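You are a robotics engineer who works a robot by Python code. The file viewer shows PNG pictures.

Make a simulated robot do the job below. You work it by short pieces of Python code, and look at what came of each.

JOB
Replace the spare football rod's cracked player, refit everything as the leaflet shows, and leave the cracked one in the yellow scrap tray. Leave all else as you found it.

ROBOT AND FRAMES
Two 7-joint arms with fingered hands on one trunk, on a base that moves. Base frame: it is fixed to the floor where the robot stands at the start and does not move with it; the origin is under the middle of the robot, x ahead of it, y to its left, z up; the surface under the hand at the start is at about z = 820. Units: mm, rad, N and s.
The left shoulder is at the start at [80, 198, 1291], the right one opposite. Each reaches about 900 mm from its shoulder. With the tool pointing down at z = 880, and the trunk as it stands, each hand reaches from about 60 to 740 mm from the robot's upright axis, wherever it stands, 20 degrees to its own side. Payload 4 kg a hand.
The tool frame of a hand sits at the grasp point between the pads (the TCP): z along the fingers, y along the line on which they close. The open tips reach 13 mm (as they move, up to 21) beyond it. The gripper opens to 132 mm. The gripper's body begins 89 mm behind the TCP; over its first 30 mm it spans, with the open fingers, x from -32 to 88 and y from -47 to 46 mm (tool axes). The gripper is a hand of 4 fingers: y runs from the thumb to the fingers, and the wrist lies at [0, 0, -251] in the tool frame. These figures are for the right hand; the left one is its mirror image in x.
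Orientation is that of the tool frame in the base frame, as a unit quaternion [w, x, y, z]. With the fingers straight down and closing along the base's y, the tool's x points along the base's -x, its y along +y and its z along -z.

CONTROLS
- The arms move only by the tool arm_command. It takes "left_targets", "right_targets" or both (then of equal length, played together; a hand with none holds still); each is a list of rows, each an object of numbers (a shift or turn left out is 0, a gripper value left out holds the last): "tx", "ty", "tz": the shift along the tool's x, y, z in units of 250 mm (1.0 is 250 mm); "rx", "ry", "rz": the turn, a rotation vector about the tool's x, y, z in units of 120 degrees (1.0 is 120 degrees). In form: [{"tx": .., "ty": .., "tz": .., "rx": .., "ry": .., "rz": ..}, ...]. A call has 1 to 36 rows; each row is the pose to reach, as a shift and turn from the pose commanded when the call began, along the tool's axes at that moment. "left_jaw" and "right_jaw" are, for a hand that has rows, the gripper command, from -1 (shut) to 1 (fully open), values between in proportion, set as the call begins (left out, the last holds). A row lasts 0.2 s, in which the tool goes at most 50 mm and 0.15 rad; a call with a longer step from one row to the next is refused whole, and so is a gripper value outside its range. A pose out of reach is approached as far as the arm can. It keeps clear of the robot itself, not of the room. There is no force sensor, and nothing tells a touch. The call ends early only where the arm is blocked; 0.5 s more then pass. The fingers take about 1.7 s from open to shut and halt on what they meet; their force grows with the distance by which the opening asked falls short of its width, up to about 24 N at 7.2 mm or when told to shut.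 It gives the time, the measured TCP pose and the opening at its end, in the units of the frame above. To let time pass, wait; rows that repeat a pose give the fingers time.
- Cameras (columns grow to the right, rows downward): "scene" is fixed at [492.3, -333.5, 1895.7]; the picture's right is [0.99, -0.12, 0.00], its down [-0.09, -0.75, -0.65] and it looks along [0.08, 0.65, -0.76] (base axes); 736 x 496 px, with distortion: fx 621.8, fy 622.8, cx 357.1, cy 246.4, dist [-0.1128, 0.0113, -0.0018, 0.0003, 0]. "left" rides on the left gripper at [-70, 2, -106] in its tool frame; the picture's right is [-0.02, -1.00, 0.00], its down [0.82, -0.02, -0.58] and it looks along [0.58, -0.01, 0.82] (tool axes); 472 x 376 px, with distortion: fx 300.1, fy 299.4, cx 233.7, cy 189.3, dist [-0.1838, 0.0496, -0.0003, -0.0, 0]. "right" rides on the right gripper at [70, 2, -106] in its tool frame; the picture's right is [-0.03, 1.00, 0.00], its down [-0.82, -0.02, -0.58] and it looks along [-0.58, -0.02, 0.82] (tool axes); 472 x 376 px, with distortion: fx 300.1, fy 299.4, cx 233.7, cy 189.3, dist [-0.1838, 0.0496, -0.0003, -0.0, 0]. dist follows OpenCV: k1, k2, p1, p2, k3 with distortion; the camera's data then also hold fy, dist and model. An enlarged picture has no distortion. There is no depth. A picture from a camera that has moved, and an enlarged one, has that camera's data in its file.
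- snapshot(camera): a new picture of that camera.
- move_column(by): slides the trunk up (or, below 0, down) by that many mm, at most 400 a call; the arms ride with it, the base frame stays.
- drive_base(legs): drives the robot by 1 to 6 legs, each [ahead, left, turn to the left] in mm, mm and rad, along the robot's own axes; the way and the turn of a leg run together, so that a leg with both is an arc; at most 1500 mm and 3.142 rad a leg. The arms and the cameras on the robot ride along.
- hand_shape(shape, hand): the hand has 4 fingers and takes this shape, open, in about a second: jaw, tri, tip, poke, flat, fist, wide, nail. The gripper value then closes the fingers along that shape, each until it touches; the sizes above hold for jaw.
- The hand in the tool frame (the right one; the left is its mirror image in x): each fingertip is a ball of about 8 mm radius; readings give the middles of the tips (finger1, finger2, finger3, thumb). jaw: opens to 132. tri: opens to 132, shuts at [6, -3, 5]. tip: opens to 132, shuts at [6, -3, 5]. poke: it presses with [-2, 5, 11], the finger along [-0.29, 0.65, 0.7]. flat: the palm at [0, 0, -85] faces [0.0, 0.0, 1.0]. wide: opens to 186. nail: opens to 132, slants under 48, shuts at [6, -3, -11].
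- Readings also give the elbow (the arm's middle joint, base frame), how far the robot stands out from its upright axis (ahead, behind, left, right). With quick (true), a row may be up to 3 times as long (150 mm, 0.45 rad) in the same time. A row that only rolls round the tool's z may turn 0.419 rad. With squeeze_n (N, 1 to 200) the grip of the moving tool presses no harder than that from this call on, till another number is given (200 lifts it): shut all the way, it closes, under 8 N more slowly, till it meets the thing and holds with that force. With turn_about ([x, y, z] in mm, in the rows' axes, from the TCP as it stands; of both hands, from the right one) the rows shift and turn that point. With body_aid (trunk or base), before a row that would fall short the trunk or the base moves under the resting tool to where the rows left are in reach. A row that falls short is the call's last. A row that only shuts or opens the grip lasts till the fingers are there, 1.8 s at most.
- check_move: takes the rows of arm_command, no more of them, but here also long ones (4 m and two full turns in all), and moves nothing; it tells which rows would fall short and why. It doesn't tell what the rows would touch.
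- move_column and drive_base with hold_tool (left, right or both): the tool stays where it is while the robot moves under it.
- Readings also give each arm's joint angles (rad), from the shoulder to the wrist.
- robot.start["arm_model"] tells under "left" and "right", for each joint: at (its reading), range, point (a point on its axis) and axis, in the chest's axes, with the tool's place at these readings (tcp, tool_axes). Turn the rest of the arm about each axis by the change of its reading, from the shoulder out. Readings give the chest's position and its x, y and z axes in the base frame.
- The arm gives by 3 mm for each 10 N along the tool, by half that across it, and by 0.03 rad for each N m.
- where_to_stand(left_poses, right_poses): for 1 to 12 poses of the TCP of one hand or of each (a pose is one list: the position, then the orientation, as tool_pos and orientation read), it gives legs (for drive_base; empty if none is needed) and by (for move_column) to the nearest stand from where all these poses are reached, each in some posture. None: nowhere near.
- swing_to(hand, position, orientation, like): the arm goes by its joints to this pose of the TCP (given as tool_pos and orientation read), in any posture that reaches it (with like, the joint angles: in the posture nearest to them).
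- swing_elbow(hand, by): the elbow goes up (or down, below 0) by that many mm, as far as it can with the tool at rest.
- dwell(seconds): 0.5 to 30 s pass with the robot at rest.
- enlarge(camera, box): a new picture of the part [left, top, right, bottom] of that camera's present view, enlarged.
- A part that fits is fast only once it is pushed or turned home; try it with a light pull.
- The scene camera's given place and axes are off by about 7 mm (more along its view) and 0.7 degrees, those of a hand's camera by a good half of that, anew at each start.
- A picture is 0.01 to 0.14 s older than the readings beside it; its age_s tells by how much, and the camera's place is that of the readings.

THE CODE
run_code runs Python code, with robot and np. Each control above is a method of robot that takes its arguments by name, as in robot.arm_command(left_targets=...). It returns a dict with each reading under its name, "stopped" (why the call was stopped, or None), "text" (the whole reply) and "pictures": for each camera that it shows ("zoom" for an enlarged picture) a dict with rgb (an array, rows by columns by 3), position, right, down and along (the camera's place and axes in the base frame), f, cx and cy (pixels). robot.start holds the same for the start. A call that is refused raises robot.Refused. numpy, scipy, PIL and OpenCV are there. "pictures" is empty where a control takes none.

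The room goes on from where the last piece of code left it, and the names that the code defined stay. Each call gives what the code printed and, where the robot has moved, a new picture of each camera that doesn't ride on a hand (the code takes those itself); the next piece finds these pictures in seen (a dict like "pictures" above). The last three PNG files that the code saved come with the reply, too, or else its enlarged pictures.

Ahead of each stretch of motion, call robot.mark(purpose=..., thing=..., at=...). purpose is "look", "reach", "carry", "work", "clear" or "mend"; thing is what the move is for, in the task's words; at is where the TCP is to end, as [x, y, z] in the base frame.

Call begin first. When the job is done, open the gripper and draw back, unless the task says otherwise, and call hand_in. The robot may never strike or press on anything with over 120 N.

Request:
begin()

```text
The code runs in /workdir/runs/start0.
t: 0.0
left_tool_pos: [443.0, 456.5, 943.2]
left_orientation: [0.0, 0.0, 1.0, 0.0]
left_width: 131.6
left_shape: jaw
left_fingertips: [[-17.5, 73.9, 5.1], [17.9, 74.3, 5.4], [17.9, -74.0, 4.4], [-18.3, -74.1, 4.6]]
left_joint angles: [0.62, -0.162, 1.494, 0.607, 0.995, -2.515, 1.946]
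left_elbow: [198.8, 277.2, 1120.4]
right_tool_pos: [597.4, 75.8, 943.1]
right_orientation: [0.0, 0.001, 1.0, 0.0]
right_width: 132.1
right_shape: jaw
right_fingertips: [[18.0, 74.2, 4.6], [-18.1, 74.5, 5.2], [-17.4, -74.4, 4.8], [18.2, -74.3, 4.9]]
right_joint angles: [-0.485, 0.784, 0.279, 0.869, 2.154, 2.505, 1.068]
right_elbow: [332.8, -64.1, 1121.0]
trunk travel left (down, up): [-700.0, 140.0]
robot x, y, heading: [-2.0, -0.6, -0.0]
stands out: [654.0, 275.0, 540.0, 287.0]
chest position: [3.9, 2.0, 1290.2]
chest axes: [[1.0, 0.0, -0.0027], [0.0, 1.0, -0.0015], [0.0027, 0.0015, 1.0]]
at 0 s; pictures: scene
```

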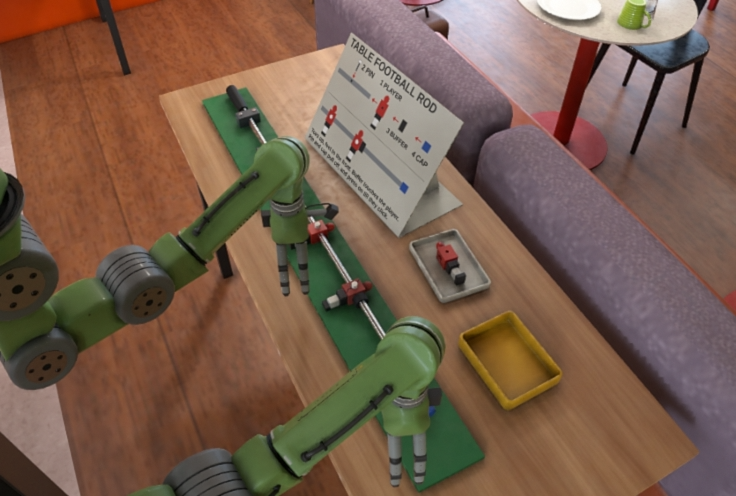

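```python
from PIL import Image
import cv2, json
def save(p,name):
    Image.fromarray(np.asarray(p['rgb']).astype(np.uint8)).save(name)
print(robot.start.keys())
print({k:v for k,v in robot.start['pictures']['scene'].items() if k!='rgb'})
print(robot.start['arm_model'])
r=robot.enlarge(camera='scene',box=[290,25,480,245]); Z1=r['pictures']['zoom']; save(Z1,'leaf.png')
print({k:v for k,v in Z1.items() if k!='rgb'}, Z1['rgb'].shape)
r=robot.snapshot(camera='left'); L0=r['pictures']['left']; save(L0,'l.png')
r=robot.snapshot(camera='right'); R0=r['pictures']['right']; save(R0,'r.png')
```

```text
dict_keys(['stopped', 'text', 't', 'left_tool_pos', 'left_orientation', 'left_width', 'left_shape', 'left_fingertips', 'left_joint angles', 'left_elbow', 'right_tool_pos', 'right_orientation', 'right_width', 'right_shape', 'right_fingertips', 'right_joint angles', 'right_elbow', 'trunk travel left (down, up)', 'robot x, y, heading', 'stands out', 'chest position', 'chest axes', 'pictures', 'arm_model'])
{'position': array([ 492.3, -333.5, 1895.7]), 'right': array([ 0.993 , -0.1178,  0.    ]), 'down': array([-0.0895, -0.7544, -0.6503]), 'along': array([ 0.0766,  0.6458, -0.7597]), 'f': 621.8, 'cx': 357.1, 'cy': 246.4, 'fy': 622.8, 'dist': array([-0.1128,  0.0113, -0.0018,  0.0003,  0.    ]), 'model': 'radial', 'age_s': 0.037}
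{'left': {'at': [0.61994, -0.16266, 1.49348, 0.60737, 0.99536, -2.51415, 1.94569], 'range': [[-1.8675, 1.8675], [-1.15192, 2.16421], [-0.45379, 1.65806], [0.03491, 2.56563], [-2.86234, 2.86234], [-2.86234, 2.86234], [-3.00197, 3.00197]], 'point': [[76.3, 195.4, 100.7], [76.5, 195.6, 0.6], [54.9, 180.0, -165.2], [194.6, 279.8, -169.5], [279.3, 340.2, -167.8], [436.7, 452.6, -92.6], [437.0, 452.8, -162.6]], 'axis': [[-0.0027, -0.0015, 1.0], [0.581, -0.8139, 0.0003], [0.581, -0.8139, 0.0003], [0.581, -0.8139, 0.0003], [-0.7586, -0.5417, -0.3621], [-0.3198, -0.8072, 0.4962], [-0.0047, -0.0031, 1.0]], 'slides': [False, False, False, False, False, False, False], 'tcp': [437.9, 453.4, -344.0], 'tool_axes': [[-1.0, 0.0005, -0.0047], [0.0005, 1.0, 0.0031], [0.0047, 0.0031, -1.0]]}, 'right': {'at': [-0.48485, 0.78348, 0.28013, 0.86952, 2.15443, 2.50367, 1.06867], 'range': [[-1.8675, 1.8675], [-1.15192, 2.16421], [-0.45379, 1.65806], [0.03491, 2.56563], [-2.86234, 2.86234], [-2.86234, 2.86234], [-3.00197, 3.00197]], 'point': [[76.3, -199.7, 100.1], [76.5, -199.5, 0.0], [181.7, -144.1, -118.6], [327.2, -67.4, -168.2], [419.3, -18.9, -166.9], [590.7, 71.4, -92.8], [591.1, 71.6, -162.8]], 'axis': [[0.0027, 0.0015, -1.0], [0.4661, -0.8847, -0.0001], [0.4661, -0.8847, -0.0001], [0.4661, -0.8847, -0.0001], [0.8264, 0.4353, 0.3572], [0.4192, 0.7603, -0.4962], [0.0046, 0.0027, -1.0]], 'slides': [False, False, False, False, False, False, False], 'tcp': [591.9, 72.1, -344.2], 'tool_axes': [[-1.0, 0.0002, -0.0046], [0.0002, 1.0, 0.0027], [0.0046, 0.0027, -1.0]]}}
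{'position': array([ 492.3, -333.5, 1895.7]), 'right': array([ 0.993 , -0.1178,  0.    ]), 'down': array([-0.0895, -0.7544, -0.6503]), 'along': array([ 0.0766,  0.6458, -0.7597]), 'f': 1389.1, 'cx': 304.3, 'cy': 502.1, 'age_s': 0.037} (499, 736, 3)
at 0 s; pictures: leaf.png, l.png, r.png
```

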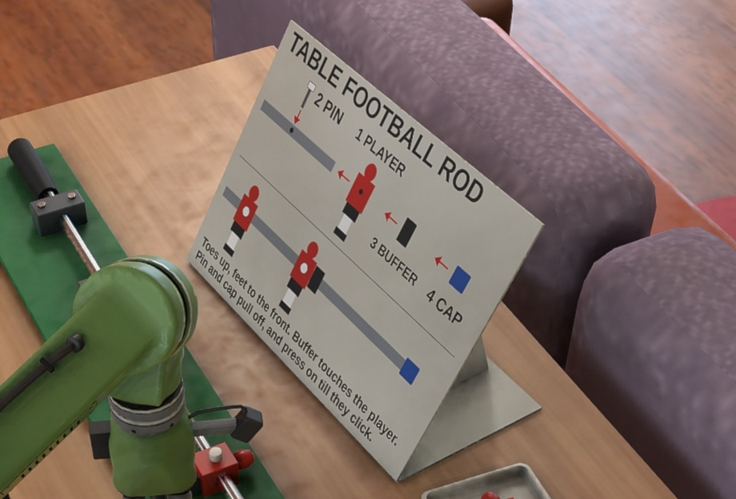

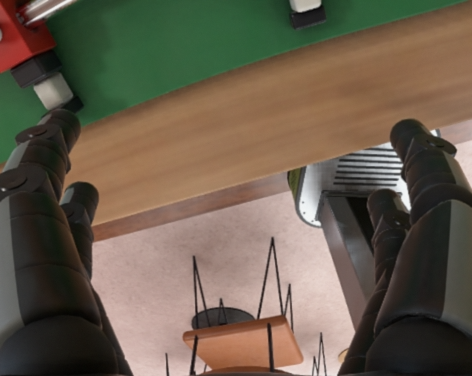

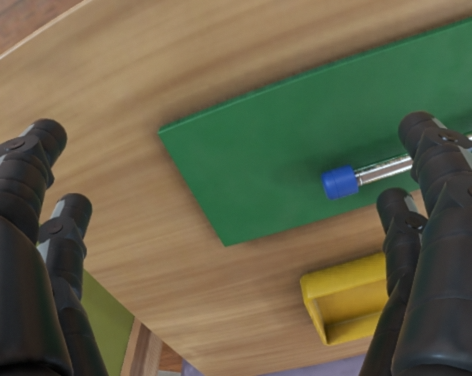

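```python
r=robot.enlarge(camera='scene',box=[290,205,410,325]); Z2=r['pictures']['zoom']; save(Z2,'a.png')
r=robot.enlarge(camera='scene',box=[395,215,515,315]); Z3=r['pictures']['zoom']; save(Z3,'b.png')
r=robot.enlarge(camera='scene',box=[300,60,445,220]); Z4=r['pictures']['zoom']; save(Z4,'c.png')
for Z in (Z2,Z3,Z4,L0,R0): print({k:v for k,v in Z.items() if k!='rgb'}, Z['rgb'].shape)
```

```text
{'position': array([ 492.3, -333.5, 1895.7]), 'right': array([ 0.993 , -0.1178,  0.    ]), 'down': array([-0.0895, -0.7544, -0.6503]), 'along': array([ 0.0766,  0.6458, -0.7597]), 'f': 2582.9, 'cx': 397.5, 'cy': 171.9, 'age_s': 0.037} (499, 736, 3)
{'position': array([ 492.3, -333.5, 1895.7]), 'right': array([ 0.993 , -0.1178,  0.    ]), 'down': array([-0.0895, -0.7544, -0.6503]), 'along': array([ 0.0766,  0.6458, -0.7597]), 'f': 3082.2, 'cx': -120.7, 'cy': 156.1, 'age_s': 0.037} (499, 736, 3)
{'position': array([ 492.3, -333.5, 1895.7]), 'right': array([ 0.993 , -0.1178,  0.    ]), 'down': array([-0.0895, -0.7544, -0.6503]), 'along': array([ 0.0766,  0.6458, -0.7597]), 'f': 1919.8, 'cx': 319.8, 'cy': 580.5, 'age_s': 0.037} (499, 736, 3)
{'position': array([ 510.9,  457.9, 1048.2]), 'right': array([ 0.025 , -0.9997, -0.0016]), 'down': array([-0.8156, -0.0213,  0.5782]), 'along': array([-0.578 , -0.0132, -0.8159]), 'f': 300.1, 'cx': 233.7, 'cy': 189.3, 'fy': 299.4, 'dist': array([-0.1838,  0.0496, -0.0003, -0.    ,  0.    ]), 'model': 'radial', 'age_s': 0.031} (376, 472, 3)
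{'position': array([ 529.1,   76.1, 1049.6]), 'right': array([ 0.0254,  0.9997, -0.002 ]), 'down': array([ 0.8163, -0.0196,  0.5773]), 'along': array([ 0.5771, -0.0162, -0.8165]), 'f': 300.1, 'cx': 233.7, 'cy': 189.3, 'fy': 299.4, 'dist': array([-0.1838,  0.0496, -0.0003, -0.    ,  0.    ]), 'model': 'radial', 'age_s': 0.049} (376, 472, 3)
at 0 s; pictures: a.png, b.png, c.png
```

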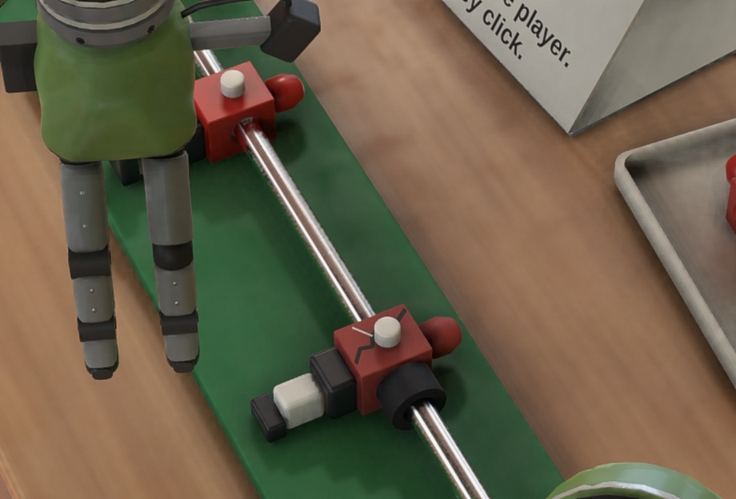

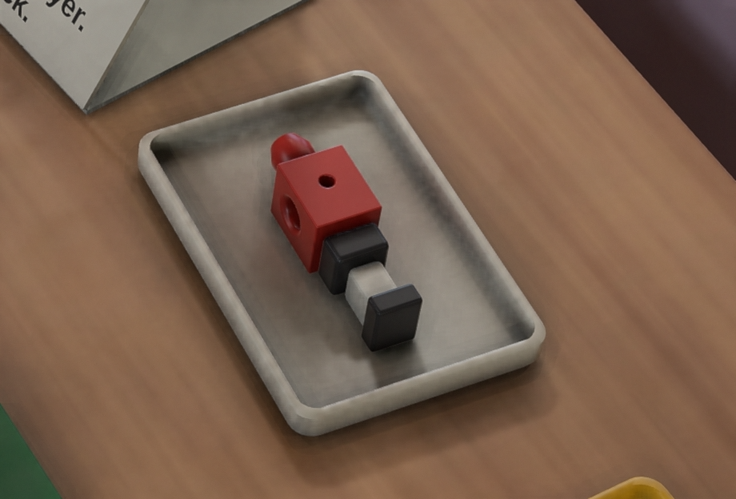

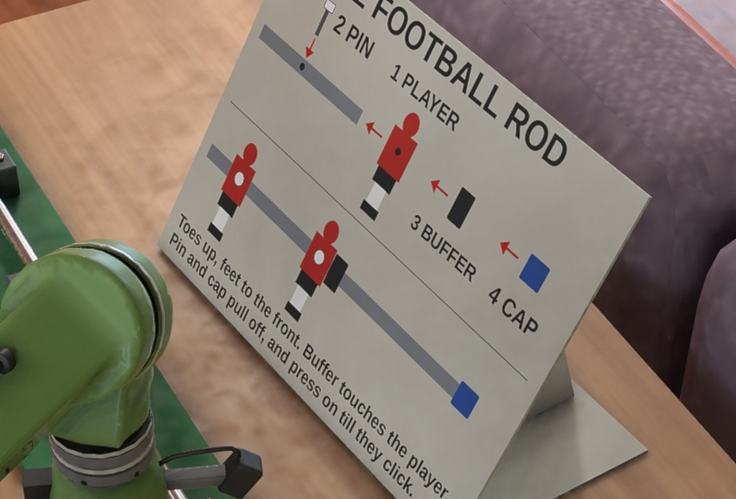

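```python
from scipy.spatial.transform import Rotation as Rot, Slerp
from scipy.optimize import least_squares
np.set_printoptions(precision=2,suppress=True,linewidth=160)
def camR(p): 
    M=np.array([p['right'],p['down'],p['along']],float)
    U,_,Vt=np.linalg.svd(M); return U@Vt
def Kd(p):
    K=np.array([[p['f'],0,p['cx']],[0,p.get('fy',p['f']),p['cy']],[0,0,1.]])
    d=np.array(p['dist'],float) if 'dist' in p and p['dist'] is not None else np.zeros(5)
    return K,d
def ray(p,uv):
    K,d=Kd(p)
    n=cv2.undistortPointsIter(np.array([[uv]],float),K,d,None,None,(cv2.TERM_CRITERIA_COUNT|cv2.TERM_CRITERIA_EPS,50,1e-9))[0,0]
    v=camR(p).T@np.array([n[0],n[1],1.]); return np.array(p['position'],float),v/np.linalg.norm(v)
def atz(p,uv,z):
    o,v=ray(p,uv); return o+v*(z-o[2])/v[2]
def proj(p,X):
    K,d=Kd(p); X=np.atleast_2d(np.array(X,float))
    c=(X-np.array(p['position']))@camR(p).T
    uv,_=cv2.projectPoints(c,np.zeros(3),np.zeros(3),K,d); uv=uv[:,0]
    return uv[0] if len(uv)==1 else uv
def tri(*obs):
    A=np.zeros((3,3));b=np.zeros(3);rs=[ray(p,uv) for p,uv in obs]
    for o,v in rs:
        M=np.eye(3)-np.outer(v,v);A+=M;b+=M@o
    X=np.linalg.solve(A,b)
    return X,[round(float(np.linalg.norm(np.cross(X-o,v))),2) for o,v in rs]
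def zoom(cam,box,name=None):
    Z=robot.enlarge(camera=cam,box=[int(b) for b in box])['pictures']['zoom']
    if name: save(Z,name)
    return Z
def snap(cam,name=None):
    Z=robot.snapshot(camera=cam)['pictures'][cam]
    if name: save(Z,name)
    return Z
S0=robot.start['pictures']['scene']
Z5=zoom('right',[290,130,430,235],'a.png')
Z6=zoom('scene',[380,380,500,496],'b.png')
Z7=zoom('left',[0,0,160,130],'c.png')
for Z in (Z5,Z6,Z7): print({k:v for k,v in Z.items() if k!='rgb'}, Z['rgb'].shape)
```

```text
{'position': array([ 529.1,   76.1, 1049.6]), 'right': array([ 0.03,  1.  , -0.  ]), 'down': array([ 0.82, -0.02,  0.58]), 'along': array([ 0.58, -0.02, -0.82]), 'f': 894.7, 'cx': -169.1, 'cy': 210.5, 'age_s': 0.049} (376, 472, 3)
{'position': array([ 492.3, -333.5, 1895.7]), 'right': array([ 0.99, -0.12,  0.  ]), 'down': array([-0.09, -0.75, -0.65]), 'along': array([ 0.08,  0.65, -0.76]), 'f': 2547.2, 'cx': 20.2, 'cy': -550.0, 'age_s': 0.037} (499, 736, 3)
{'position': array([ 510.9,  457.9, 1048.2]), 'right': array([ 0.03, -1.  , -0.  ]), 'down': array([-0.82, -0.02,  0.58]), 'along': array([-0.58, -0.01, -0.82]), 'f': 682.7, 'cx': 638.1, 'cy': 513.8, 'age_s': 0.031} (376, 472, 3)
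at 0 s; pictures: a.png, b.png, c.png
```

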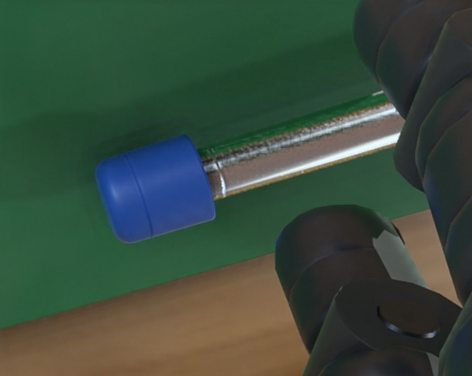

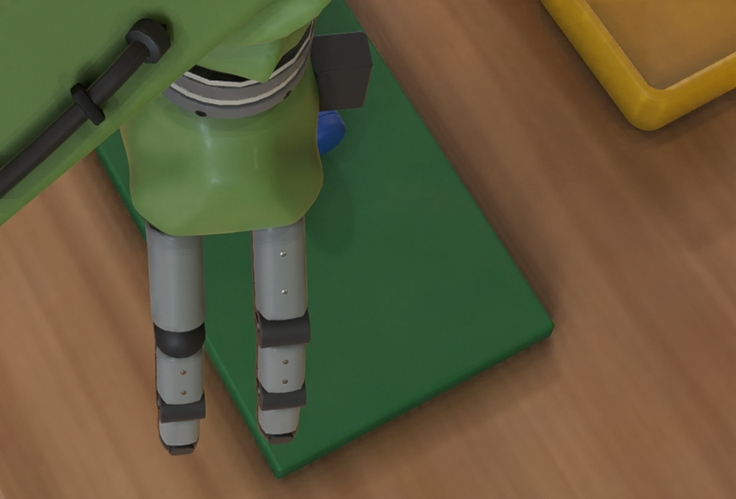

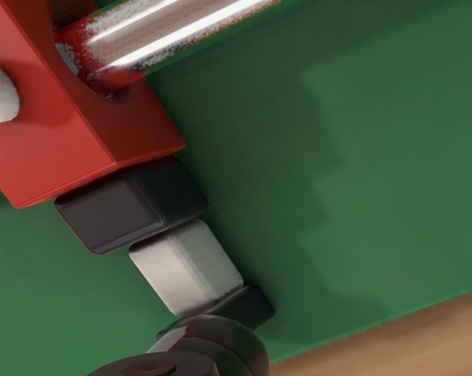

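```python
print('mat corner near',tri((R0,(159.5,131.5)),(Z6,(280,468))))
print('mat corner far',tri((R0,(225,246)),(Z6,(552,322))))
print('cap',tri((Z5,(150,189)),(Z6,(310,122))))
print('p1 corner (top, feet side, +right end)',tri((Z7,(115,165)),(Z2,(209,124))))
print('p1 corner (bottom)',tri((Z7,(186,146)),(Z2,(210,163))))
print('yellow tray corner', tri((R0,(303,277)),(Z6,(650,112))))
for z in (850,855,860,865):
    print(z,[atz(Z2,uv,z) for uv in [(251,130),(360,312),(422,412),(475,495)]],atz(Z5,(215,173),z),atz(Z5,(390,122),z),atz(Z7,(90,60),z),atz(Z7,(240,0),z))
for uv in [(228,92),(247,116),(268,148)]: print(atz(S0,uv,860))
print('grey',[atz(Z3,uv,838) for uv in [(140,140),(368,68),(548,335),(300,425)]])
print('yellow',[atz(S0,uv,850) for uv in [(459,335),(511,310),(564,372),(508,403)]])
print('leaf',[atz(S0,uv,820) for uv in [(304,138),(399,237),(462,204)]])
print('table',[atz(S0,uv,820) for uv in [(159,95),(349,496),(697,453),(345,45)]])
```

```text
mat corner near (array([636.3 ,  13.42, 821.  ]), [6.44, 6.44])
mat corner far (array([768.39,  61.76, 820.47]), [2.1, 2.1])
cap (array([684.02, 168.03, 821.47]), [1.5, 1.5])
p1 corner (top, feet side, +right end) (array([496.2 , 532.28, 933.17]), [5.33, 5.33])
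p1 corner (bottom) (array([493.39, 552.6 , 879.57]), [6.51, 6.51])
yellow tray corner (array([842.39, 158.32, 806.97]), [1.14, 1.14])
850 [array([522.63, 594.33, 850.  ]), array([567.71, 464.39, 850.  ]), array([591.37, 399.05, 850.  ]), array([610.67, 347.7 , 850.  ])] [660.44 174.23 850.  ] [645.96 215.36 850.  ] [501.65 590.74 850.  ] [514.26 550.78 850.  ]
855 [array([522.49, 589.9 , 855.  ]), array([567.35, 460.57, 855.  ]), array([590.9 , 395.55, 855.  ]), array([610.11, 344.44, 855.  ])] [657.15 171.77 855.  ] [643.03 211.87 855.  ] [501.88 587.39 855.  ] [514.18 548.43 855.  ]
860 [array([522.34, 585.46, 860.  ]), array([566.99, 456.76, 860.  ]), array([590.43, 392.04, 860.  ]), array([609.54, 341.19, 860.  ])] [653.86 169.31 860.  ] [640.11 208.39 860.  ] [502.12 584.04 860.  ] [514.09 546.09 860.  ]
865 [array([522.2 , 581.02, 865.  ]), array([566.63, 452.94, 865.  ]), array([589.95, 388.54, 865.  ]), array([608.97, 337.93, 865.  ])] [650.57 166.86 865.  ] [637.18 204.9  865.  ] [502.35 580.69 865.  ] [514.01 543.75 865.  ]
[ 302.24 1158.16  860.  ]
[ 356.25 1040.56  860.  ]
[409.99 900.84 860.  ]
grey [array([717.56, 561.22, 838.  ]), array([830.  , 592.27, 838.  ]), array([872.78, 431.07, 838.  ]), array([757.03, 397.03, 838.  ])]
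yellow [array([771.21, 302.11, 850.  ]), array([891.  , 347.73, 850.  ]), array([954.19, 194.05, 850.  ]), array([829.25, 145.47, 850.  ])]
leaf [array([504.13, 977.76, 820.  ]), array([700.16, 597.81, 820.  ]), array([869.47, 685.09, 820.  ])]
table [array([  91.04, 1229.87,  820.  ]), array([520.32,  21.54, 820.  ]), array([1163.9 ,    8.67,  820.  ]), array([ 661.89, 1424.99,  820.  ])]
at 0 s; pictures: none, as the robot has not moved
```

```python
def q2R(q): return Rot.from_quat([q[1],q[2],q[3],q[0]]).as_matrix()
def R2q(R):
    q=Rot.from_matrix(R).as_quat(); return [float(q[3]),float(q[0]),float(q[1]),float(q[2])]
st=robot.start
def tips(st,h):
    return np.array(st[h+'_tool_pos'])+np.array(st[h+'_fingertips'])@q2R(st[h+'_orientation']).T
print(tips(st,'left'),proj(Z2,tips(st,'left')))
print(tips(st,'right'),proj(Z6,tips(st,'right')))
print(proj(R0,tips(st,'right')));print(proj(L0,tips(st,'left')))
Z8=zoom('right',[0,100,140,260],'a.png')
Z9=zoom('scene',[325,265,385,320],'b.png')
Z10=zoom('scene',[200,75,290,160],'c.png')
```

```text
[[460.5 530.4 938.1]
 [425.1 530.8 937.8]
 [425.1 382.5 938.8]
 [461.3 382.4 938.6]] [[129.04 119.26]
 [ 57.58 125.35]
 [ 67.98 364.16]
 [147.02 357.09]]
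[[579.55 150.04 938.5 ]
 [615.65 150.26 937.9 ]
 [614.65   1.37 938.3 ]
 [579.05   1.54 938.2 ]] [[ 92.48  58.45]
 [179.19  49.19]
 [239.54 409.68]
 [145.32 420.62]]
[[410.72 132.1 ]
 [389.53 198.84]
 [ 87.19 203.51]
 [ 64.32 138.2 ]]
[[ 59.68 132.39]
 [ 79.78 198.7 ]
 [383.74 206.27]
 [408.33 139.38]]
at 0 s; pictures: a.png, b.png, c.png
```

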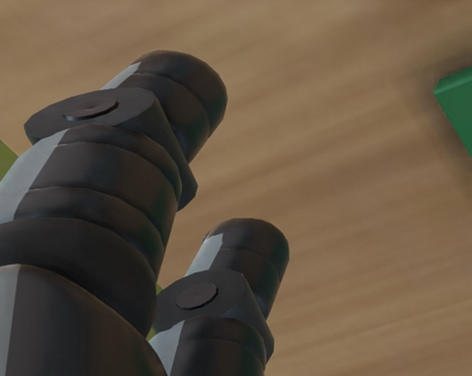

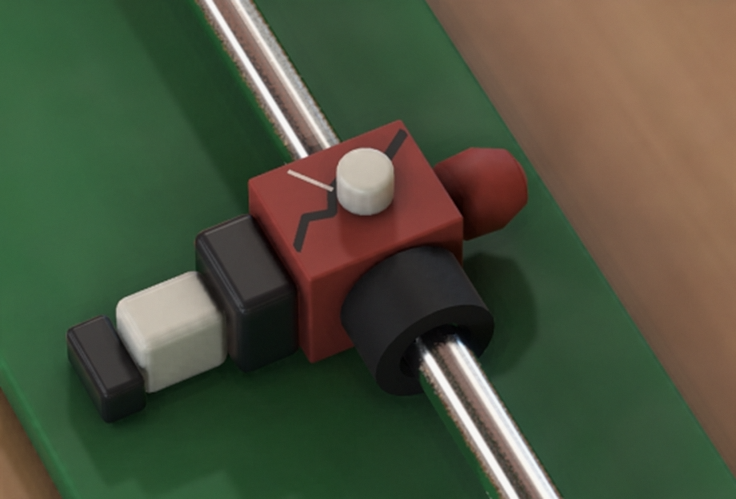

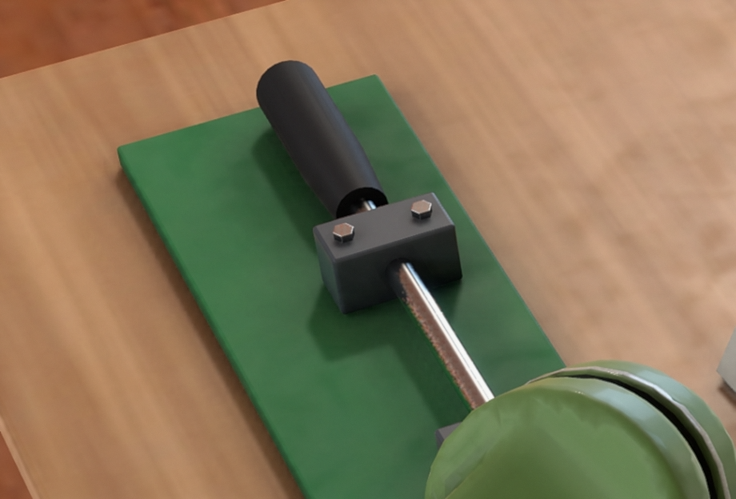

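```python
def corr(p,x):
    q=dict(p); R=camR(p)@Rot.from_rotvec(x[3:6]).as_matrix().T
    q['right'],q['down'],q['along']=R; q['position']=np.array(p['position'])+x[:3]; return q
tl,tr=tips(st,'left'),tips(st,'right')
obs=[(Z2,(102,361),tl[2]),(Z2,(183,355),tl[3]),(Z6,(180,433),tr[3]),(Z6,(279,423),tr[2])]
def res(x):
    r=[(proj(corr(p,x),X)-uv)/3 for p,uv,X in obs]
    return np.concatenate(r+[x[:3]/6,x[3:]/0.01])
xs=least_squares(res,np.zeros(6),x_scale=[1,1,1,.001,.001,.001]).x; print(xs[:3],np.degrees(xs[3:]),res(xs))
C=lambda p:corr(p,xs)
print('mat corner near',tri((R0,(159.5,131.5)),(C(Z6),(280,468))))
print('mat corner far',tri((R0,(225,246)),(C(Z6),(552,322))))
print('p1 corner top',tri((Z7,(115,165)),(C(Z2),(209,124))))
print('p1 corner (bottom)',tri((Z7,(186,146)),(C(Z2),(210,163))))
print('rod at p1',tri((Z7,(90,62)),(C(Z2),(247,128))))
print('cracked foot',tri((L0,(325,20)),(C(Z9),(106,421))))
print('yellow tray corner', tri((R0,(303,277)),(C(Z6),(650,112))))
for z in (850,860,870):
    a=atz(C(Z10),(405,268),z);b=atz(C(Z2),(475,495),z); print(z,a,b,np.degrees(np.arctan2(b[0]-a[0],a[1]-b[1])))
# body of cracked player: vertical edge
for z in (870,875,880,885):
    c=[atz(C(Z9),uv,z) for uv in [(248,180),(402,120),(463,216),(303,279)]]
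    print(z,c,[round(np.linalg.norm(c[i]-c[i-1]),1) for i in range(4)])
c=atz(C(Z9),(303,279),880)
for h in (28,30,32,34,36): print(h,proj(C(Z9),c-[0,0,h]))
```

```text
[-3.51  8.13 -6.99] [-0.05  0.27  0.67] [ 0.33  0.57 -0.15  0.37  0.46 -0.38 -0.75 -0.42 -0.59  1.35 -1.16 -0.09  0.48  1.17]
mat corner near (array([624.45,  16.55, 837.64]), [1.85, 1.85])
mat corner far (array([748.65,  62.59, 838.99]), [1.49, 1.49])
p1 corner top (array([481.95, 577.7 , 875.45]), [1.12, 1.12])
p1 corner (bottom) (array([481.1 , 579.77, 841.88]), [1.53, 1.53])
rod at p1 (array([501.56, 576.47, 872.01]), [0.79, 0.79])
cracked foot (array([498.04, 399.21, 839.69]), [0.34, 0.34])
yellow tray corner (array([818.33, 153.96, 826.8 ]), [3.31, 3.31])
850 [ 342.08 1029.28  850.  ] [593.33 350.86 850.  ] 20.32201610074157
860 [ 343.49 1016.24  860.  ] [592.33 344.35 860.  ] 20.32201610074158
870 [ 344.9 1003.2  870. ] [591.32 337.84 870.  ] 20.322016100741575
870 [array([534.16, 440.29, 870.  ]), array([570.54, 453.44, 870.  ]), array([581.22, 424.95, 870.  ]), array([543.84, 411.56, 870.  ])] [np.float64(30.3), np.float64(38.7), np.float64(30.4), np.float64(39.7)]
875 [array([533.94, 436.54, 875.  ]), array([570.14, 449.61, 875.  ]), array([580.76, 421.27, 875.  ]), array([543.57, 407.94, 875.  ])] [np.float64(30.2), np.float64(38.5), np.float64(30.3), np.float64(39.5)]
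880 [array([533.71, 432.78, 880.  ]), array([569.73, 445.79, 880.  ]), array([580.31, 417.59, 880.  ]), array([543.3 , 404.32, 880.  ])] [np.float64(30.0), np.float64(38.3), np.float64(30.1), np.float64(39.3)]
885 [array([533.49, 429.02, 885.  ]), array([569.33, 441.97, 885.  ]), array([579.86, 413.91, 885.  ]), array([543.03, 400.71, 885.  ])] [np.float64(29.9), np.float64(38.1), np.float64(30.0), np.float64(39.1)]
28 [305.   352.58]
30 [305.14 357.75]
32 [305.28 362.89]
34 [305.42 368.03]
36 [305.56 373.16]
at 0 s; pictures: none, as the robot has not moved
```

```python
Za=zoom('left',[270,110,472,376],'a.png')
for z in (150,200,250,300,350,400):
    print(z,[atz(L0,uv,z).round(0) for uv in [(322,197),(369,195),(290,175),(300,215),(420,148)]])
print('col edge', [ (atz(L0,(350,325),z).round(0), atz(L0,(335,260),z).round(0)) for z in (500,600,700,800)])
TH=np.radians(20.3)
nv=np.array([np.cos(TH),np.sin(TH),0]); tv=np.array([-np.sin(TH),np.cos(TH),0]); zv=np.array([0,0,1.])
TB=np.array([nv,tv,zv]).T
def T(X): return np.array(X)@TB
def B(X): return np.array(X,float)@TB.T
print('table edge',T(atz(L0,(100,223),820)),T(atz(L0,(380,145),820)),T(atz(C(S0),(159,95),820)),T(atz(C(S0),(349,496),820)))
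print('grey',[T(atz(C(Z3),uv,838)).round(0) for uv in [(140,140),(368,68),(548,335),(300,425)]])
print('new top',[T(atz(C(Z3),uv,853)).round(1) for uv in [(277,165),(343,146),(381,207),(314,228),(327,181)]])
print('yellow',[T(atz(C(S0),uv,850)).round(0) for uv in [(459,335),(511,310),(564,372),(508,403)]])
print('leaf',[T(atz(C(S0),uv,820)).round(0) for uv in [(304,138),(399,237),(462,204)]])
print('mat',[T(atz(C(p),uv,830)).round(0) for p,uv in [(Z6,(280,468)),(Z6,(552,322)),(Z10,(118,148)),(Z10,(377,75))]])
print('cracked',[T(atz(C(Z9),uv,866)).round(1) for uv in [(248,180),(402,120),(463,216),(303,279)]])
print('cap',T(atz(Z5,(105,200),850)),T(atz(Z5,(208,176),850)))
```

```text
150 [array([-153.,  107.,  150.]), array([-139.,  -80.,  150.]), array([-57., 244., 150.]), array([-243.,  179.,  150.]), array([  74., -220.,  150.])]
200 [array([-116.,  127.,  200.]), array([-103.,  -50.,  200.]), array([-26., 256., 200.]), array([-201.,  194.,  200.]), array([  98., -182.,  200.])]
250 [array([-79., 146., 250.]), array([-67., -20., 250.]), array([  6., 268., 250.]), array([-159.,  210.,  250.]), array([ 122., -144.,  250.])]
300 [array([-42., 166., 300.]), array([-30.,  10., 300.]), array([ 37., 280., 300.]), array([-117.,  225.,  300.]), array([ 147., -107.,  300.])]
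350 [array([ -5., 185., 350.]), array([  6.,  40., 350.]), array([ 69., 292., 350.]), array([-75., 241., 350.]), array([171., -69., 350.])]
400 [array([ 32., 205., 400.]), array([ 42.,  70., 400.]), array([101., 304., 400.]), array([-33., 256., 400.]), array([195., -31., 400.])]
col edge [(array([-476.,    9.,  500.]), array([-113.,  160.,  500.])), (array([-296.,   91.,  600.]), array([  1., 214., 600.])), (array([-116.,  173.,  700.]), array([115., 269., 700.])), (array([ 64., 255., 800.]), array([229., 323., 800.]))]
table edge [489.25 453.11 820.  ] [488.92 167.25 820.  ] [ 486.7  1123.73  820.  ] [ 485.04 -151.18  820.  ]
grey [array([849., 287., 838.]), array([964., 278., 838.]), array([950., 113., 838.]), array([831., 120., 838.])]
new top [array([888.5, 236.2, 853. ]), array([920.3, 232.5, 853. ]), array([916.4, 195.3, 853. ]), array([884.2, 198.3, 853. ]), array([903.3, 218.4, 853. ])]
yellow [array([813.,  27., 850.]), array([939.,  29., 850.]), array([ 947., -135.,  850.]), array([ 815., -139.,  850.])]
leaf [array([789., 748., 820.]), array([845., 327., 820.]), array([1032.,  351.,  820.])]
mat [array([ 595., -199.,  830.]), array([ 728., -198.,  830.]), array([ 591., 1024.,  830.]), array([ 725., 1024.,  830.])]
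cracked [array([654.9, 230.4, 866. ]), array([693.8, 230.1, 866. ]), array([693.9, 199.6, 866. ]), array([654.1, 200. , 866. ])]
cap [677.75 -94.59 850.  ] [680.15 -67.58 850.  ]
at 0 s; pictures: a.png
```

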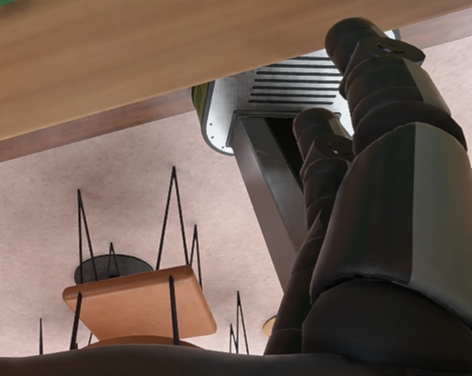

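```python
AM=robot.start['arm_model']
def fk(h,q):
    m=AM[h]; R=np.eye(3); p=np.zeros(3); pts=[]
    for i in range(7):
        a=np.array(m['axis'][i]); a=a/np.linalg.norm(a); c=np.array(m['point'][i])
        pts.append(R@c+p)
        Ri=Rot.from_rotvec(a*(q[i]-m['at'][i])).as_matrix()
        p=p+R@(c-Ri@c); R=R@Ri
    return R@np.array(m['tcp'])+p, R@np.array(m['tool_axes']).T, np.array(pts)
def ik(h,P,R,q0):
    m=AM[h]; lo,hi=np.array(m['range']).T
    def f(q):
        p,Rq,_=fk(h,q); return np.concatenate([p-P,300*Rot.from_matrix(Rq@R.T).as_rotvec(),0.5*(q-q0)])
    s=least_squares(f,np.clip(q0,lo+.02,hi-.02),bounds=(lo+.01,hi-.01)); return s.x,np.linalg.norm(s.fun[:6])
def ori(xdeg,lean=0.):
    "table-frame orientation: fingers down, tool x heading xdeg; lean>0 tips the wrist toward tool +x"
    a=np.radians(xdeg); x=np.array([np.cos(a),np.sin(a),0]); z=np.array([0,0,-1.]); y=np.cross(z,x)
    return np.array([x,y,z]).T@Rot.from_rotvec([0,-np.radians(lean),0]).as_matrix()
print(ori(180,20))
for stand in [(280,230)]:
    ch=np.array([stand[0],stand[1],1290.])
    for h,seq in (('right',[((586,-136,943),160,0),((675,-80,855),90,0),((675,190,855),90,0),((785,70,835),90,0),((645,215,860),180,15),((645,-120,860),180,15),((880,-55,880),225,15),((900,185,845),265,15),((675,-80,855),270,0),((675,190,855),270,0)]),
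                  ('left',[((574,275,943),160,0),((675,215,885),270,0),((675,215,885),270,-30),((675,215,885),180,0),((675,215,885),90,0),((675,215,885),90,30)])):
        q=np.array(AM[h]['at'])
        for P,xd,ln in seq:
            q,e=ik(h,np.array(P)-ch,ori(xd,ln),q); print(h,P,xd,ln,q,round(e,1))
```

```text
[[-0.94  0.    0.34]
 [ 0.    1.   -0.  ]
 [-0.34  0.   -0.94]]
right (586, -136, 943) 160 0 [ 0.63 -0.97  1.65  1.36  1.9   2.8   0.05] 0.0
right (675, -80, 855) 90 0 [ 0.34 -0.33  0.78  1.61  1.85  2.85  1.52] 0.0
right (675, 190, 855) 90 0 [-0.46 -0.25  0.73  1.57  1.85  2.85  2.32] 0.0
right (785, 70, 835) 90 0 [-0.09  0.06  0.54  1.36  2.1   2.57  2.19] 0.0
right (645, 215, 860) 180 15 [-0.69 -0.48  0.75  1.79  2.08  2.37  1.31] 0.0
right (645, -120, 860) 180 15 [ 0.59 -0.6   0.85  1.79  2.45  2.29  0.19] 0.0
right (880, -55, 880) 225 15 [ 0.27  0.27  0.61  1.05  2.56  2.25 -0.23] 0.0
right (900, 185, 845) 265 15 [-0.16  0.51  0.42  0.81  2.7   2.06 -0.41] 0.0
right (675, -80, 855) 270 0 [ 0.34 -0.59  1.25  1.25  2.19  2.46 -1.29] 0.0
right (675, 190, 855) 270 0 [-0.46 -0.43  1.07  1.31  2.11  2.56 -0.57] 0.0
left (574, 275, 943) 160 0 [-0.6  -1.08  1.65  1.46  1.17 -2.72  2.99] 3.7
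left (675, 215, 885) 270 0 [-0.02 -1.14  1.65  0.87  0.88 -1.29  2.99] 241.7
left (675, 215, 885) 270 -30 [-0.01 -1.14  1.65  0.77  1.27 -1.33  2.99] 164.4
left (675, 215, 885) 180 0 [-0.59 -0.56  1.65  0.71  0.82 -2.26  2.97] 0.0
left (675, 215, 885) 90 0 [-0.59 -0.45  1.37  1.    0.97 -2.48  1.55] 0.0
left (675, 215, 885) 90 30 [-0.26 -0.62  1.24  1.28  1.26 -2.15  1.13] 0.0
at 0 s; pictures: none, as the robot has not moved
```

```python
a=T(atz(C(S0),(304,138),820)); b=T(atz(C(S0),(399,237),820)); d=(a-b)/np.linalg.norm(a-b)
for uv,ref in (((464,121),b),((353,32),a)):
    o,v=ray(C(S0),uv); o=T(o); v=T(v); k=((ref-o)@d)/(v@d); print(o+k*v)
for P,xd,ln in [((723,686,943),180,0),((690,400,943),180,0),((657,215,885),180,0),((657,215,885),150,0),((675,233,885),90,0)]:
    q,e=ik('left',np.array(P)-np.array([280,230,1290.]),ori(xd,ln),np.array(AM['left']['at'])); print(P,xd,q,round(e,1))
```

```text
[ 995.84  347.05 1084.91]
[ 947.23  769.   1080.93]
(723, 686, 943) 180 [ 0.62 -0.12  1.46  0.59  0.99 -2.5   1.94] 0.0
(690, 400, 943) 180 [-0.08 -0.73  1.65  1.1   1.19 -2.74  2.83] 0.0
(657, 215, 885) 180 [-0.61 -0.64  1.65  0.8   0.83 -2.27  2.99] 3.9
(657, 215, 885) 150 [-0.61 -0.62  1.61  0.84  0.85 -2.32  2.51] 0.0
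(675, 233, 885) 90 [-0.54 -0.5   1.4   1.02  0.97 -2.47  1.51] 0.0
at 0 s; pictures: none, as the robot has not moved
```

```python
tgt=B([280,230,0])[:2]-np.array([0,0])
h=TH/2; leg=np.array([[np.cos(h),np.sin(h)],[-np.sin(h),np.cos(h)]])@tgt/(np.sin(h)/h); print(tgt,leg)
robot.mark(purpose='reach',thing='cap of the spare football rod',at=[597,76,943])
st=robot.drive_base(legs=[[float(leg[0]),float(leg[1]),float(TH)]],hold_tool='right')
print(st['text'])
print(T(st['right_tool_pos']),T(st['left_tool_pos']))
R1=snap('right','r.png'); L1=snap('left','l.png')
```

```text
[182.81 312.86] [236.32 277.19]
t: 5.0
left_tool_pos: [455.9, 714.4, 941.9]
left_orientation: [-0.001, -0.104, 0.995, -0.001]
left_width: 131.6
left_shape: jaw
left_fingertips: [[-17.5, 73.9, 5.1], [17.9, 74.3, 5.4], [17.9, -74.0, 4.4], [-18.3, -74.1, 4.6]]
left_joint angles: [0.62, -0.155, 1.487, 0.602, 0.995, -2.513, 1.944]
left_elbow: [255.9, 495.2, 1120.9]
right_tool_pos: [592.4, 75.3, 943.5]
right_orientation: [0.0, 0.001, 1.0, 0.0]
right_width: 132.1
right_shape: jaw
right_fingertips: [[18.0, 74.2, 4.6], [-18.1, 74.5, 5.2], [-17.4, -74.4, 4.8], [18.2, -74.3, 4.9]]
right_joint angles: [0.003, -0.52, 1.506, 1.079, 1.833, 2.878, 0.466]
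right_elbow: [314.3, 14.9, 1084.0]
trunk travel left (down, up): [-700.0, 140.0]
robot x, y, heading: [117.8, 177.7, 0.207]
stands out: [537.0, 275.0, 539.0, 285.0]
chest position: [118.6, 178.0, 1289.0]
chest axes: [[0.9783, 0.2071, -0.0016], [-0.2071, 0.9783, -0.0003], [0.0015, 0.0006, 1.0]]
cut short: leg 1
[ 581.73 -134.9   943.5 ] [675.43 511.86 941.9 ]
at 5 s; pictures: scene, r.png, l.png
```

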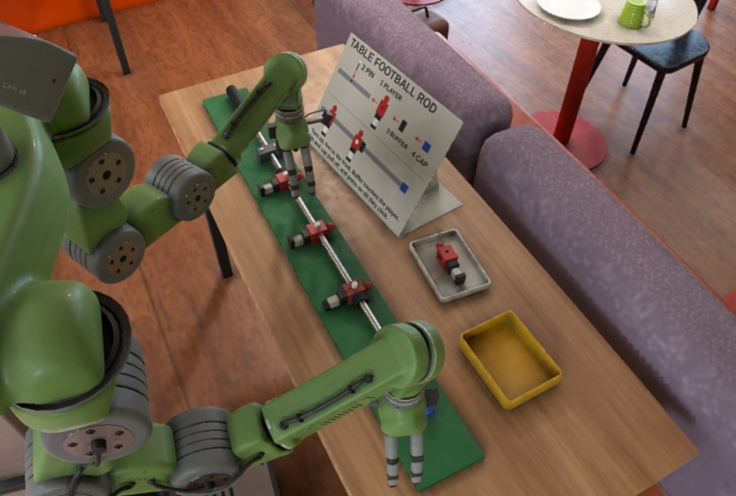

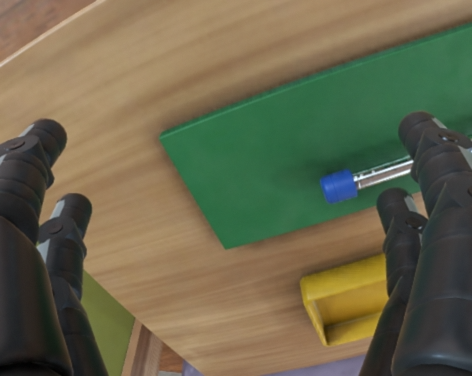

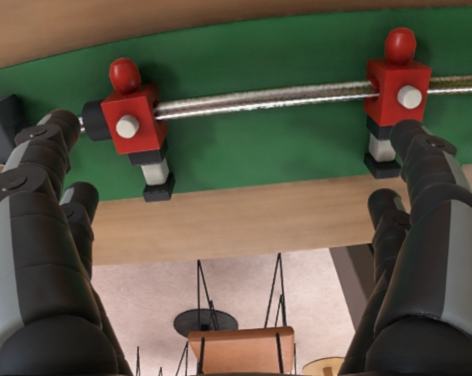

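```python
x0,y0,h0=st['robot x, y, heading']
dth=TH-h0; d=tgt-np.array([x0,y0]); h=h0+dth/2
leg=np.array([[np.cos(h),np.sin(h)],[-np.sin(h),np.cos(h)]])@d/(np.sin(dth/2)/(dth/2)); print(leg,dth)
robot.mark(purpose='reach',thing='cap of the spare football rod',at=[float(v) for v in B([723,32,943])])
st=robot.drive_base(legs=[[float(leg[0]),float(leg[1]),float(dth)]])
print(st['text'])
print(T(st['right_tool_pos']),T(st['left_tool_pos']),T(st['chest position']))
R2=snap('right','r.png'); L2=snap('left','l.png'); st2=st
for p,h in ((R2,'right'),(L2,'left')):
    Rt=q2R(st[h+'_orientation']); print((p['position']-np.array(st[h+'_tool_pos']))@Rt, camR(p)@Rt)
```

```text
[100.   111.96] 0.1473018381548489
t: 6.9
left_tool_pos: [442.5, 897.3, 941.3]
left_orientation: [-0.001, -0.176, 0.984, -0.002]
left_width: 131.6
left_shape: jaw
left_fingertips: [[-17.5, 73.9, 5.1], [17.9, 74.3, 5.4], [17.9, -74.0, 4.4], [-18.3, -74.1, 4.6]]
left_joint angles: [0.62, -0.154, 1.487, 0.6, 0.995, -2.513, 1.944]
left_elbow: [273.7, 646.7, 1121.4]
right_tool_pos: [670.8, 283.5, 942.7]
right_orientation: [0.0, -0.072, 0.997, 0.0]
right_width: 132.1
right_shape: jaw
right_fingertips: [[18.0, 74.2, 4.6], [-18.1, 74.5, 5.2], [-17.4, -74.4, 4.8], [18.2, -74.3, 4.9]]
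right_joint angles: [0.003, -0.518, 1.506, 1.077, 1.833, 2.878, 0.466]
right_elbow: [400.9, 183.7, 1083.7]
trunk travel left (down, up): [-700.0, 140.0]
robot x, y, heading: [180.0, 314.6, 0.354]
stands out: [539.0, 275.0, 541.0, 283.0]
chest position: [186.2, 318.1, 1290.2]
chest axes: [[0.9379, 0.3469, -0.003], [-0.3469, 0.9379, -0.0023], [0.002, 0.0032, 1.0]]
[727.49  33.17 942.7 ] [726.32 688.05 941.3 ] [ 285.    233.74 1290.2 ]
[  66.87    2.94 -107.4 ] [[-0.02  1.   -0.  ]
 [-0.82 -0.02 -0.58]
 [-0.58 -0.01  0.82]]
[ -70.49    3.32 -105.3 ] [[-0.02 -1.   -0.  ]
 [ 0.82 -0.02 -0.58]
 [ 0.58 -0.02  0.82]]
at 7 s; pictures: scene, r.png, l.png
```

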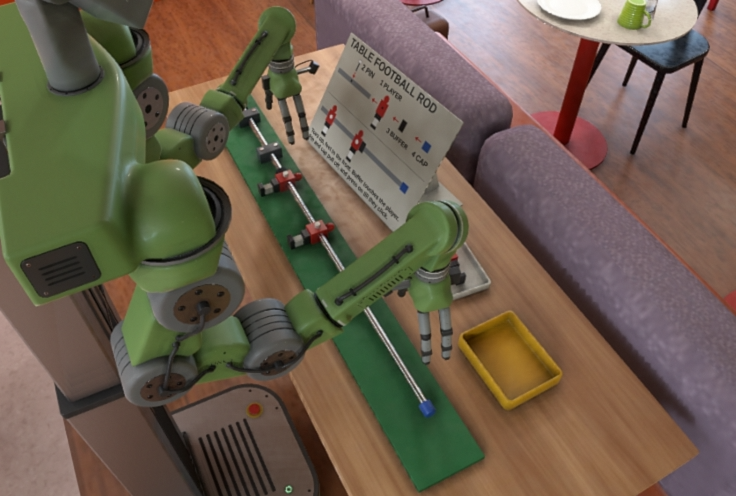

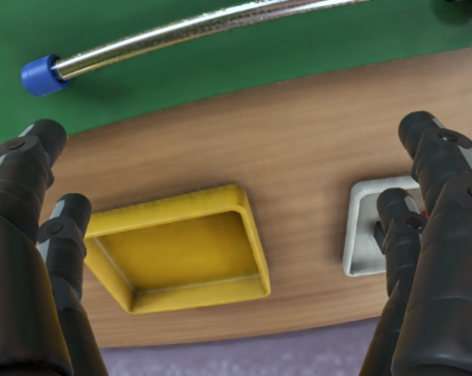

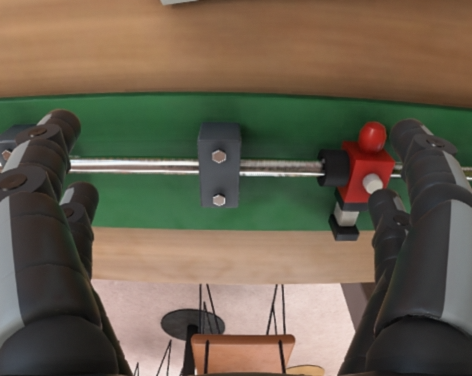

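```python
cmd={}
cmd['right']=[T(st2['right_tool_pos'])+np.array([-1.5,-1,0]), TB.T@q2R(st2['right_orientation'])]
cmd['left']=[T(st2['left_tool_pos'])+np.array([-1,0,0.5]), TB.T@q2R(st2['left_orientation'])]
for h in cmd:
    R=cmd[h][1]; hd=np.degrees(np.arctan2(R[1,0],R[0,0])); print(h,cmd[h][0],hd,np.degrees(Rot.from_matrix(R@ori(hd).T).as_rotvec()))
    cmd[h][1]=ori(hd)
LOG=[]
def path(h,wps,start=None):
    "wps: (P,R,step_mm[,step_rad]) legs in table coordinates -> list of poses"
    P0,R0_=start or cmd[h]; out=[]
    for w in wps:
        P=np.array(w[0],float) if w[0] is not None else P0; R=w[1] if w[1] is not None else R0_
        sm=w[2] if len(w)>2 else 40; sr=w[3] if len(w)>3 else 0.14
        rv=Rot.from_matrix(R@R0_.T).as_rotvec()
        n=max(1,int(np.ceil(max(np.linalg.norm(P-P0)/sm,np.linalg.norm(rv)/sr)-1e-9)))
        for i in range(1,n+1): out.append((P0+(P-P0)*i/n,Rot.from_rotvec(rv*i/n).as_matrix()@R0_))
        P0,R0_=P,R
    return out
def rows(h,poses):
    P0,R0_=cmd[h]; o=[]
    for P,R in poses:
        d=(P-P0)@R0_/250; r=Rot.from_matrix(R0_.T@R).as_rotvec()/np.radians(120)
        o.append(dict(zip(('tx','ty','tz','rx','ry','rz'),[float(v) for v in (*d,*r)])))
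    return o
def jawv(w): return float(np.clip(2*w/132-1,-1,1))
def check(**kw):
    r=robot.check_move(**{h+'_targets':rows(h,p) for h,p in kw.items()}); print(r['text']); return r
def report(h):
    P=T(st[h+'_tool_pos']); R=TB.T@q2R(st[h+'_orientation'])
    print(h,'cmd',cmd[h][0],'err',P-cmd[h][0],'rot',np.degrees(Rot.from_matrix(R@cmd[h][1].T).as_rotvec()),'w',st[h+'_width'],'q',st[h+'_joint angles'],'chest z',st['chest position'][2])
    print('   tips',st[h+'_fingertips'])
def go(right=None,left=None,rw=None,lw=None,**kw):
    global st
    ps={h:list(p) for h,p in (('right',right),('left',left)) if p is not None}
    n=max(len(p) for p in ps.values())
    a={}
    for h,p in ps.items():
        p+= [p[-1]]*(n-len(p)); a[h+'_targets']=rows(h,p)
    if rw is not None: a['right_jaw']=jawv(rw)
    if lw is not None: a['left_jaw']=jawv(lw)
    st=robot.arm_command(**a,**kw)
    for h,p in ps.items(): cmd[h]=[p[-1][0].copy(),p[-1][1].copy()]
    LOG.append(({h:(c[0].copy(),c[1].copy()) for h,c in cmd.items()},{k:v for k,v in st.items() if k!='pictures'}))
    extra=[l for l in st['text'].split('\n') if not l.startswith(('t:','left_','right_','trunk travel','robot x','stands out','chest'))]
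    print('t',st['t'],'stopped',st['stopped'],extra)
    for h in ps: report(h)
    return st
def mark(purpose,thing,P): robot.mark(purpose=purpose,thing=thing,at=[float(round(v,1)) for v in B(P)])
Zb=zoom('right',[10,35,110,115],'a.png')
X,e=tri((R0,(341,183)),(R2,(46,76)));print(T(X),e)
X,e=tri((R1,(339,187)),(R2,(46,76)));print(T(X),e)
X,e=tri((R0,(303,277)),(R1,(303,281)),(R2,(80,220)));print(T(X),e)
p=path('right',[((679,-99,905),ori(90),40)]); check(right=p); print(len(p))
```

```text
right [725.99  32.17 942.7 ] 167.9610772442695 [0. 0. 0.]
left [725.32 688.05 941.8 ] 179.98131152571165 [-0.21  0.15  0.  ]
[674.3  -81.9  857.67] [0.13, 0.13]
[674.24 -81.58 858.06] [0.18, 0.18]
[ 808.82 -140.82  835.87] [1.94, 1.07, 1.18]
every row is in reach
right fingertips at the last pose, as now bent (base frame): [[733.0, 185.0, 901.0], [746.0, 151.0, 901.0], [607.0, 100.0, 901.0], [594.0, 134.0, 901.0]]
10
at 7 s; pictures: scene, a.png
```

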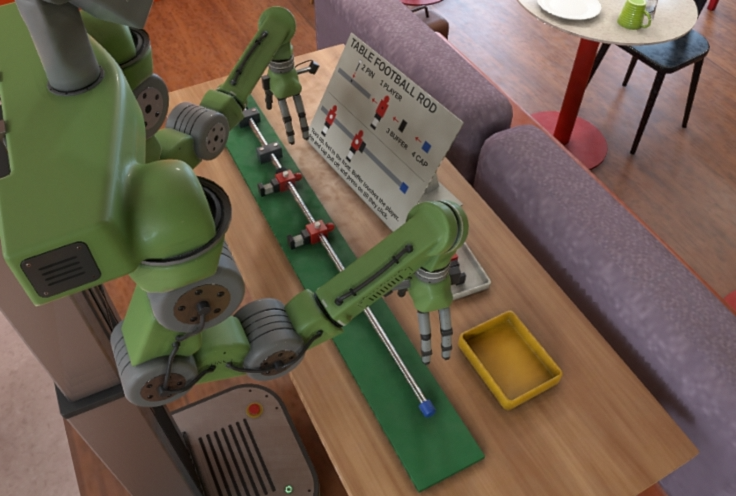

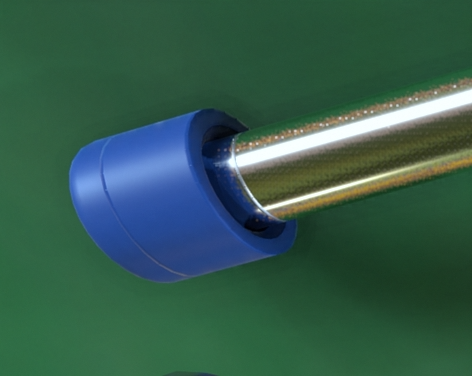

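```python
mark('reach','cap',(675,-100,900))
st=robot.hand_shape(shape='tip',hand='right'); print(st['right_fingertips'],st['right_width'],st['right_tool_pos'])
go(right=path('right',[((675,-100,900),ori(90),40)]),rw=46)
R3=snap('right','r.png'); c3=(cmd['right'][0].copy(),cmd['right'][1].copy()); st3=st
Zc=zoom('scene',[360,340,480,460],'a.png')
```

```text
[[18.0, 74.2, 4.6], [-18.1, 74.5, 5.2], [-17.4, -74.4, 4.8], [18.2, -74.3, 4.9]] 132.1 [668.8, 281.8, 944.7]
t 10.3 stopped None ["right joints allow a turn about the tool's z of: [1.571, -1.047]"]
right cmd [ 675. -100.  900.] err [ 0.29  0.11 -0.3 ] rot [ 0.32 -0.06 -0.1 ] w 44.4 q [0.405, -0.506, 1.196, 1.374, 1.843, 2.871, 1.435] chest z 1294.5
   tips [[18.6, 29.7, 4.4], [-18.4, 30.6, 4.2], [-18.2, -30.3, 5.2], [17.7, -31.2, 5.9]]
at 10 s; pictures: scene, r.png, a.png
```

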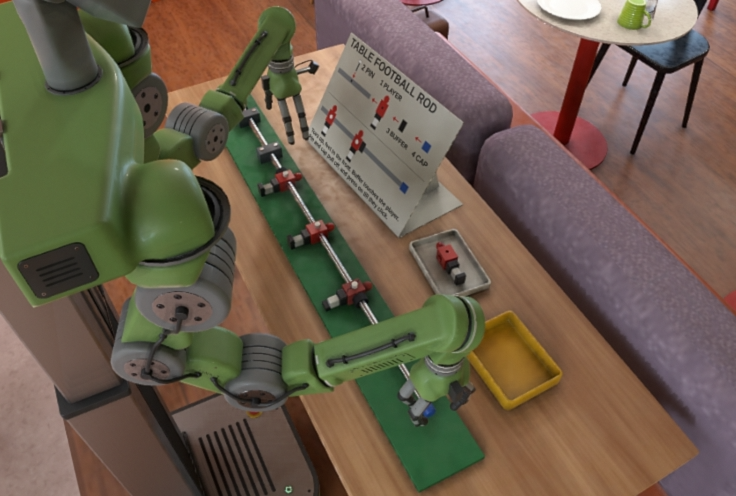

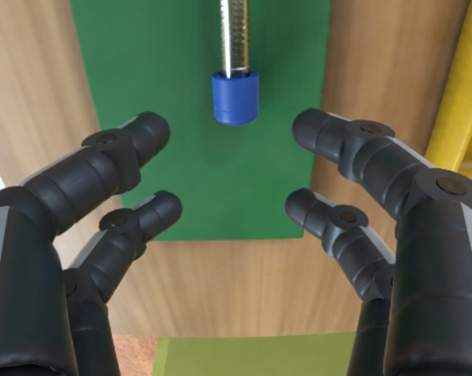

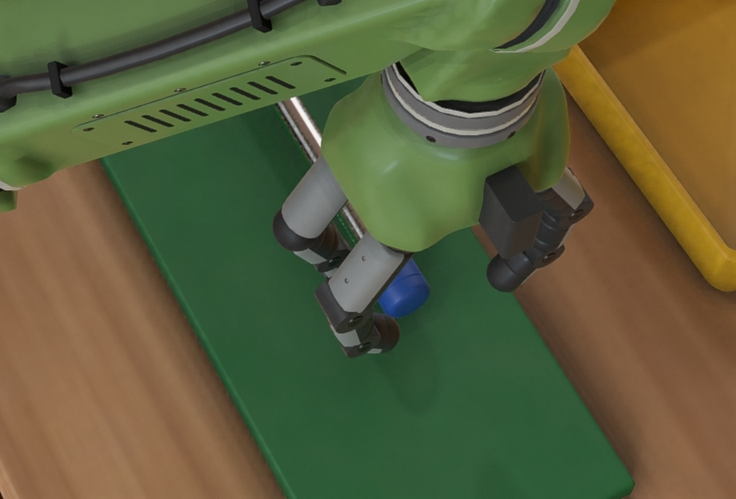

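```python
Zd=zoom('right',[125,45,345,225]); Ze=zoom('right',[195,50,280,135]); Zf=zoom('right',[100,180,340,270])
def up(p,name,k=2,marks=(),lines=()):
    im=cv2.resize(np.asarray(p['rgb']).astype(np.uint8),None,fx=k,fy=k,interpolation=cv2.INTER_CUBIC)
    for uv in marks:
        u,v=(np.array(uv)+.5)*k-.5; cv2.drawMarker(im,(int(round(u)),int(round(v))),(255,255,0),cv2.MARKER_CROSS,9,1)
    for L in lines:
        pts=(((np.array(L)+.5)*k-.5)*16).round().astype(np.int32); cv2.polylines(im,[pts],False,(0,255,255),1,cv2.LINE_AA,4)
    if name: Image.fromarray(im).save(name)
    return im
up(Zd,'a.png',2,marks=proj(Zd,tips(st,'right'))); up(Ze,'b.png',2); up(Zf,'c.png',2)
for Z in (Zd,Ze,Zf): print(Z['f'],Z['cx'],Z['cy'],Z['position'])
Rt=q2R(st['right_orientation']); print((R3['position']-np.array(st['right_tool_pos']))@Rt); 
with np.printoptions(precision=4): print(camR(R3)@Rt, camR(R2)@q2R(st2['right_orientation']), camR(R0)@q2R(robot.start['right_orientation']),sep='\n')
```

```text
587.8 233.0 304.1 [ 646.6  206.5 1009. ]
1235.8 219.5 601.7 [ 646.6  206.5 1009. ]
563.8 264.5 117.0 [ 646.6  206.5 1009. ]
[  69.84    2.78 -108.91]
[[-0.0239  0.9997  0.0001]
 [-0.8161 -0.0195 -0.5776]
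 [-0.5775 -0.0139  0.8163]]
[[-0.0249  0.9997 -0.0017]
 [-0.8176 -0.0213 -0.5755]
 [-0.5753 -0.0129  0.8178]]
[[-0.0234  0.9997  0.002 ]
 [-0.8163 -0.018  -0.5773]
 [-0.5771 -0.0151  0.8165]]
at 10 s; pictures: a.png, b.png, c.png
```

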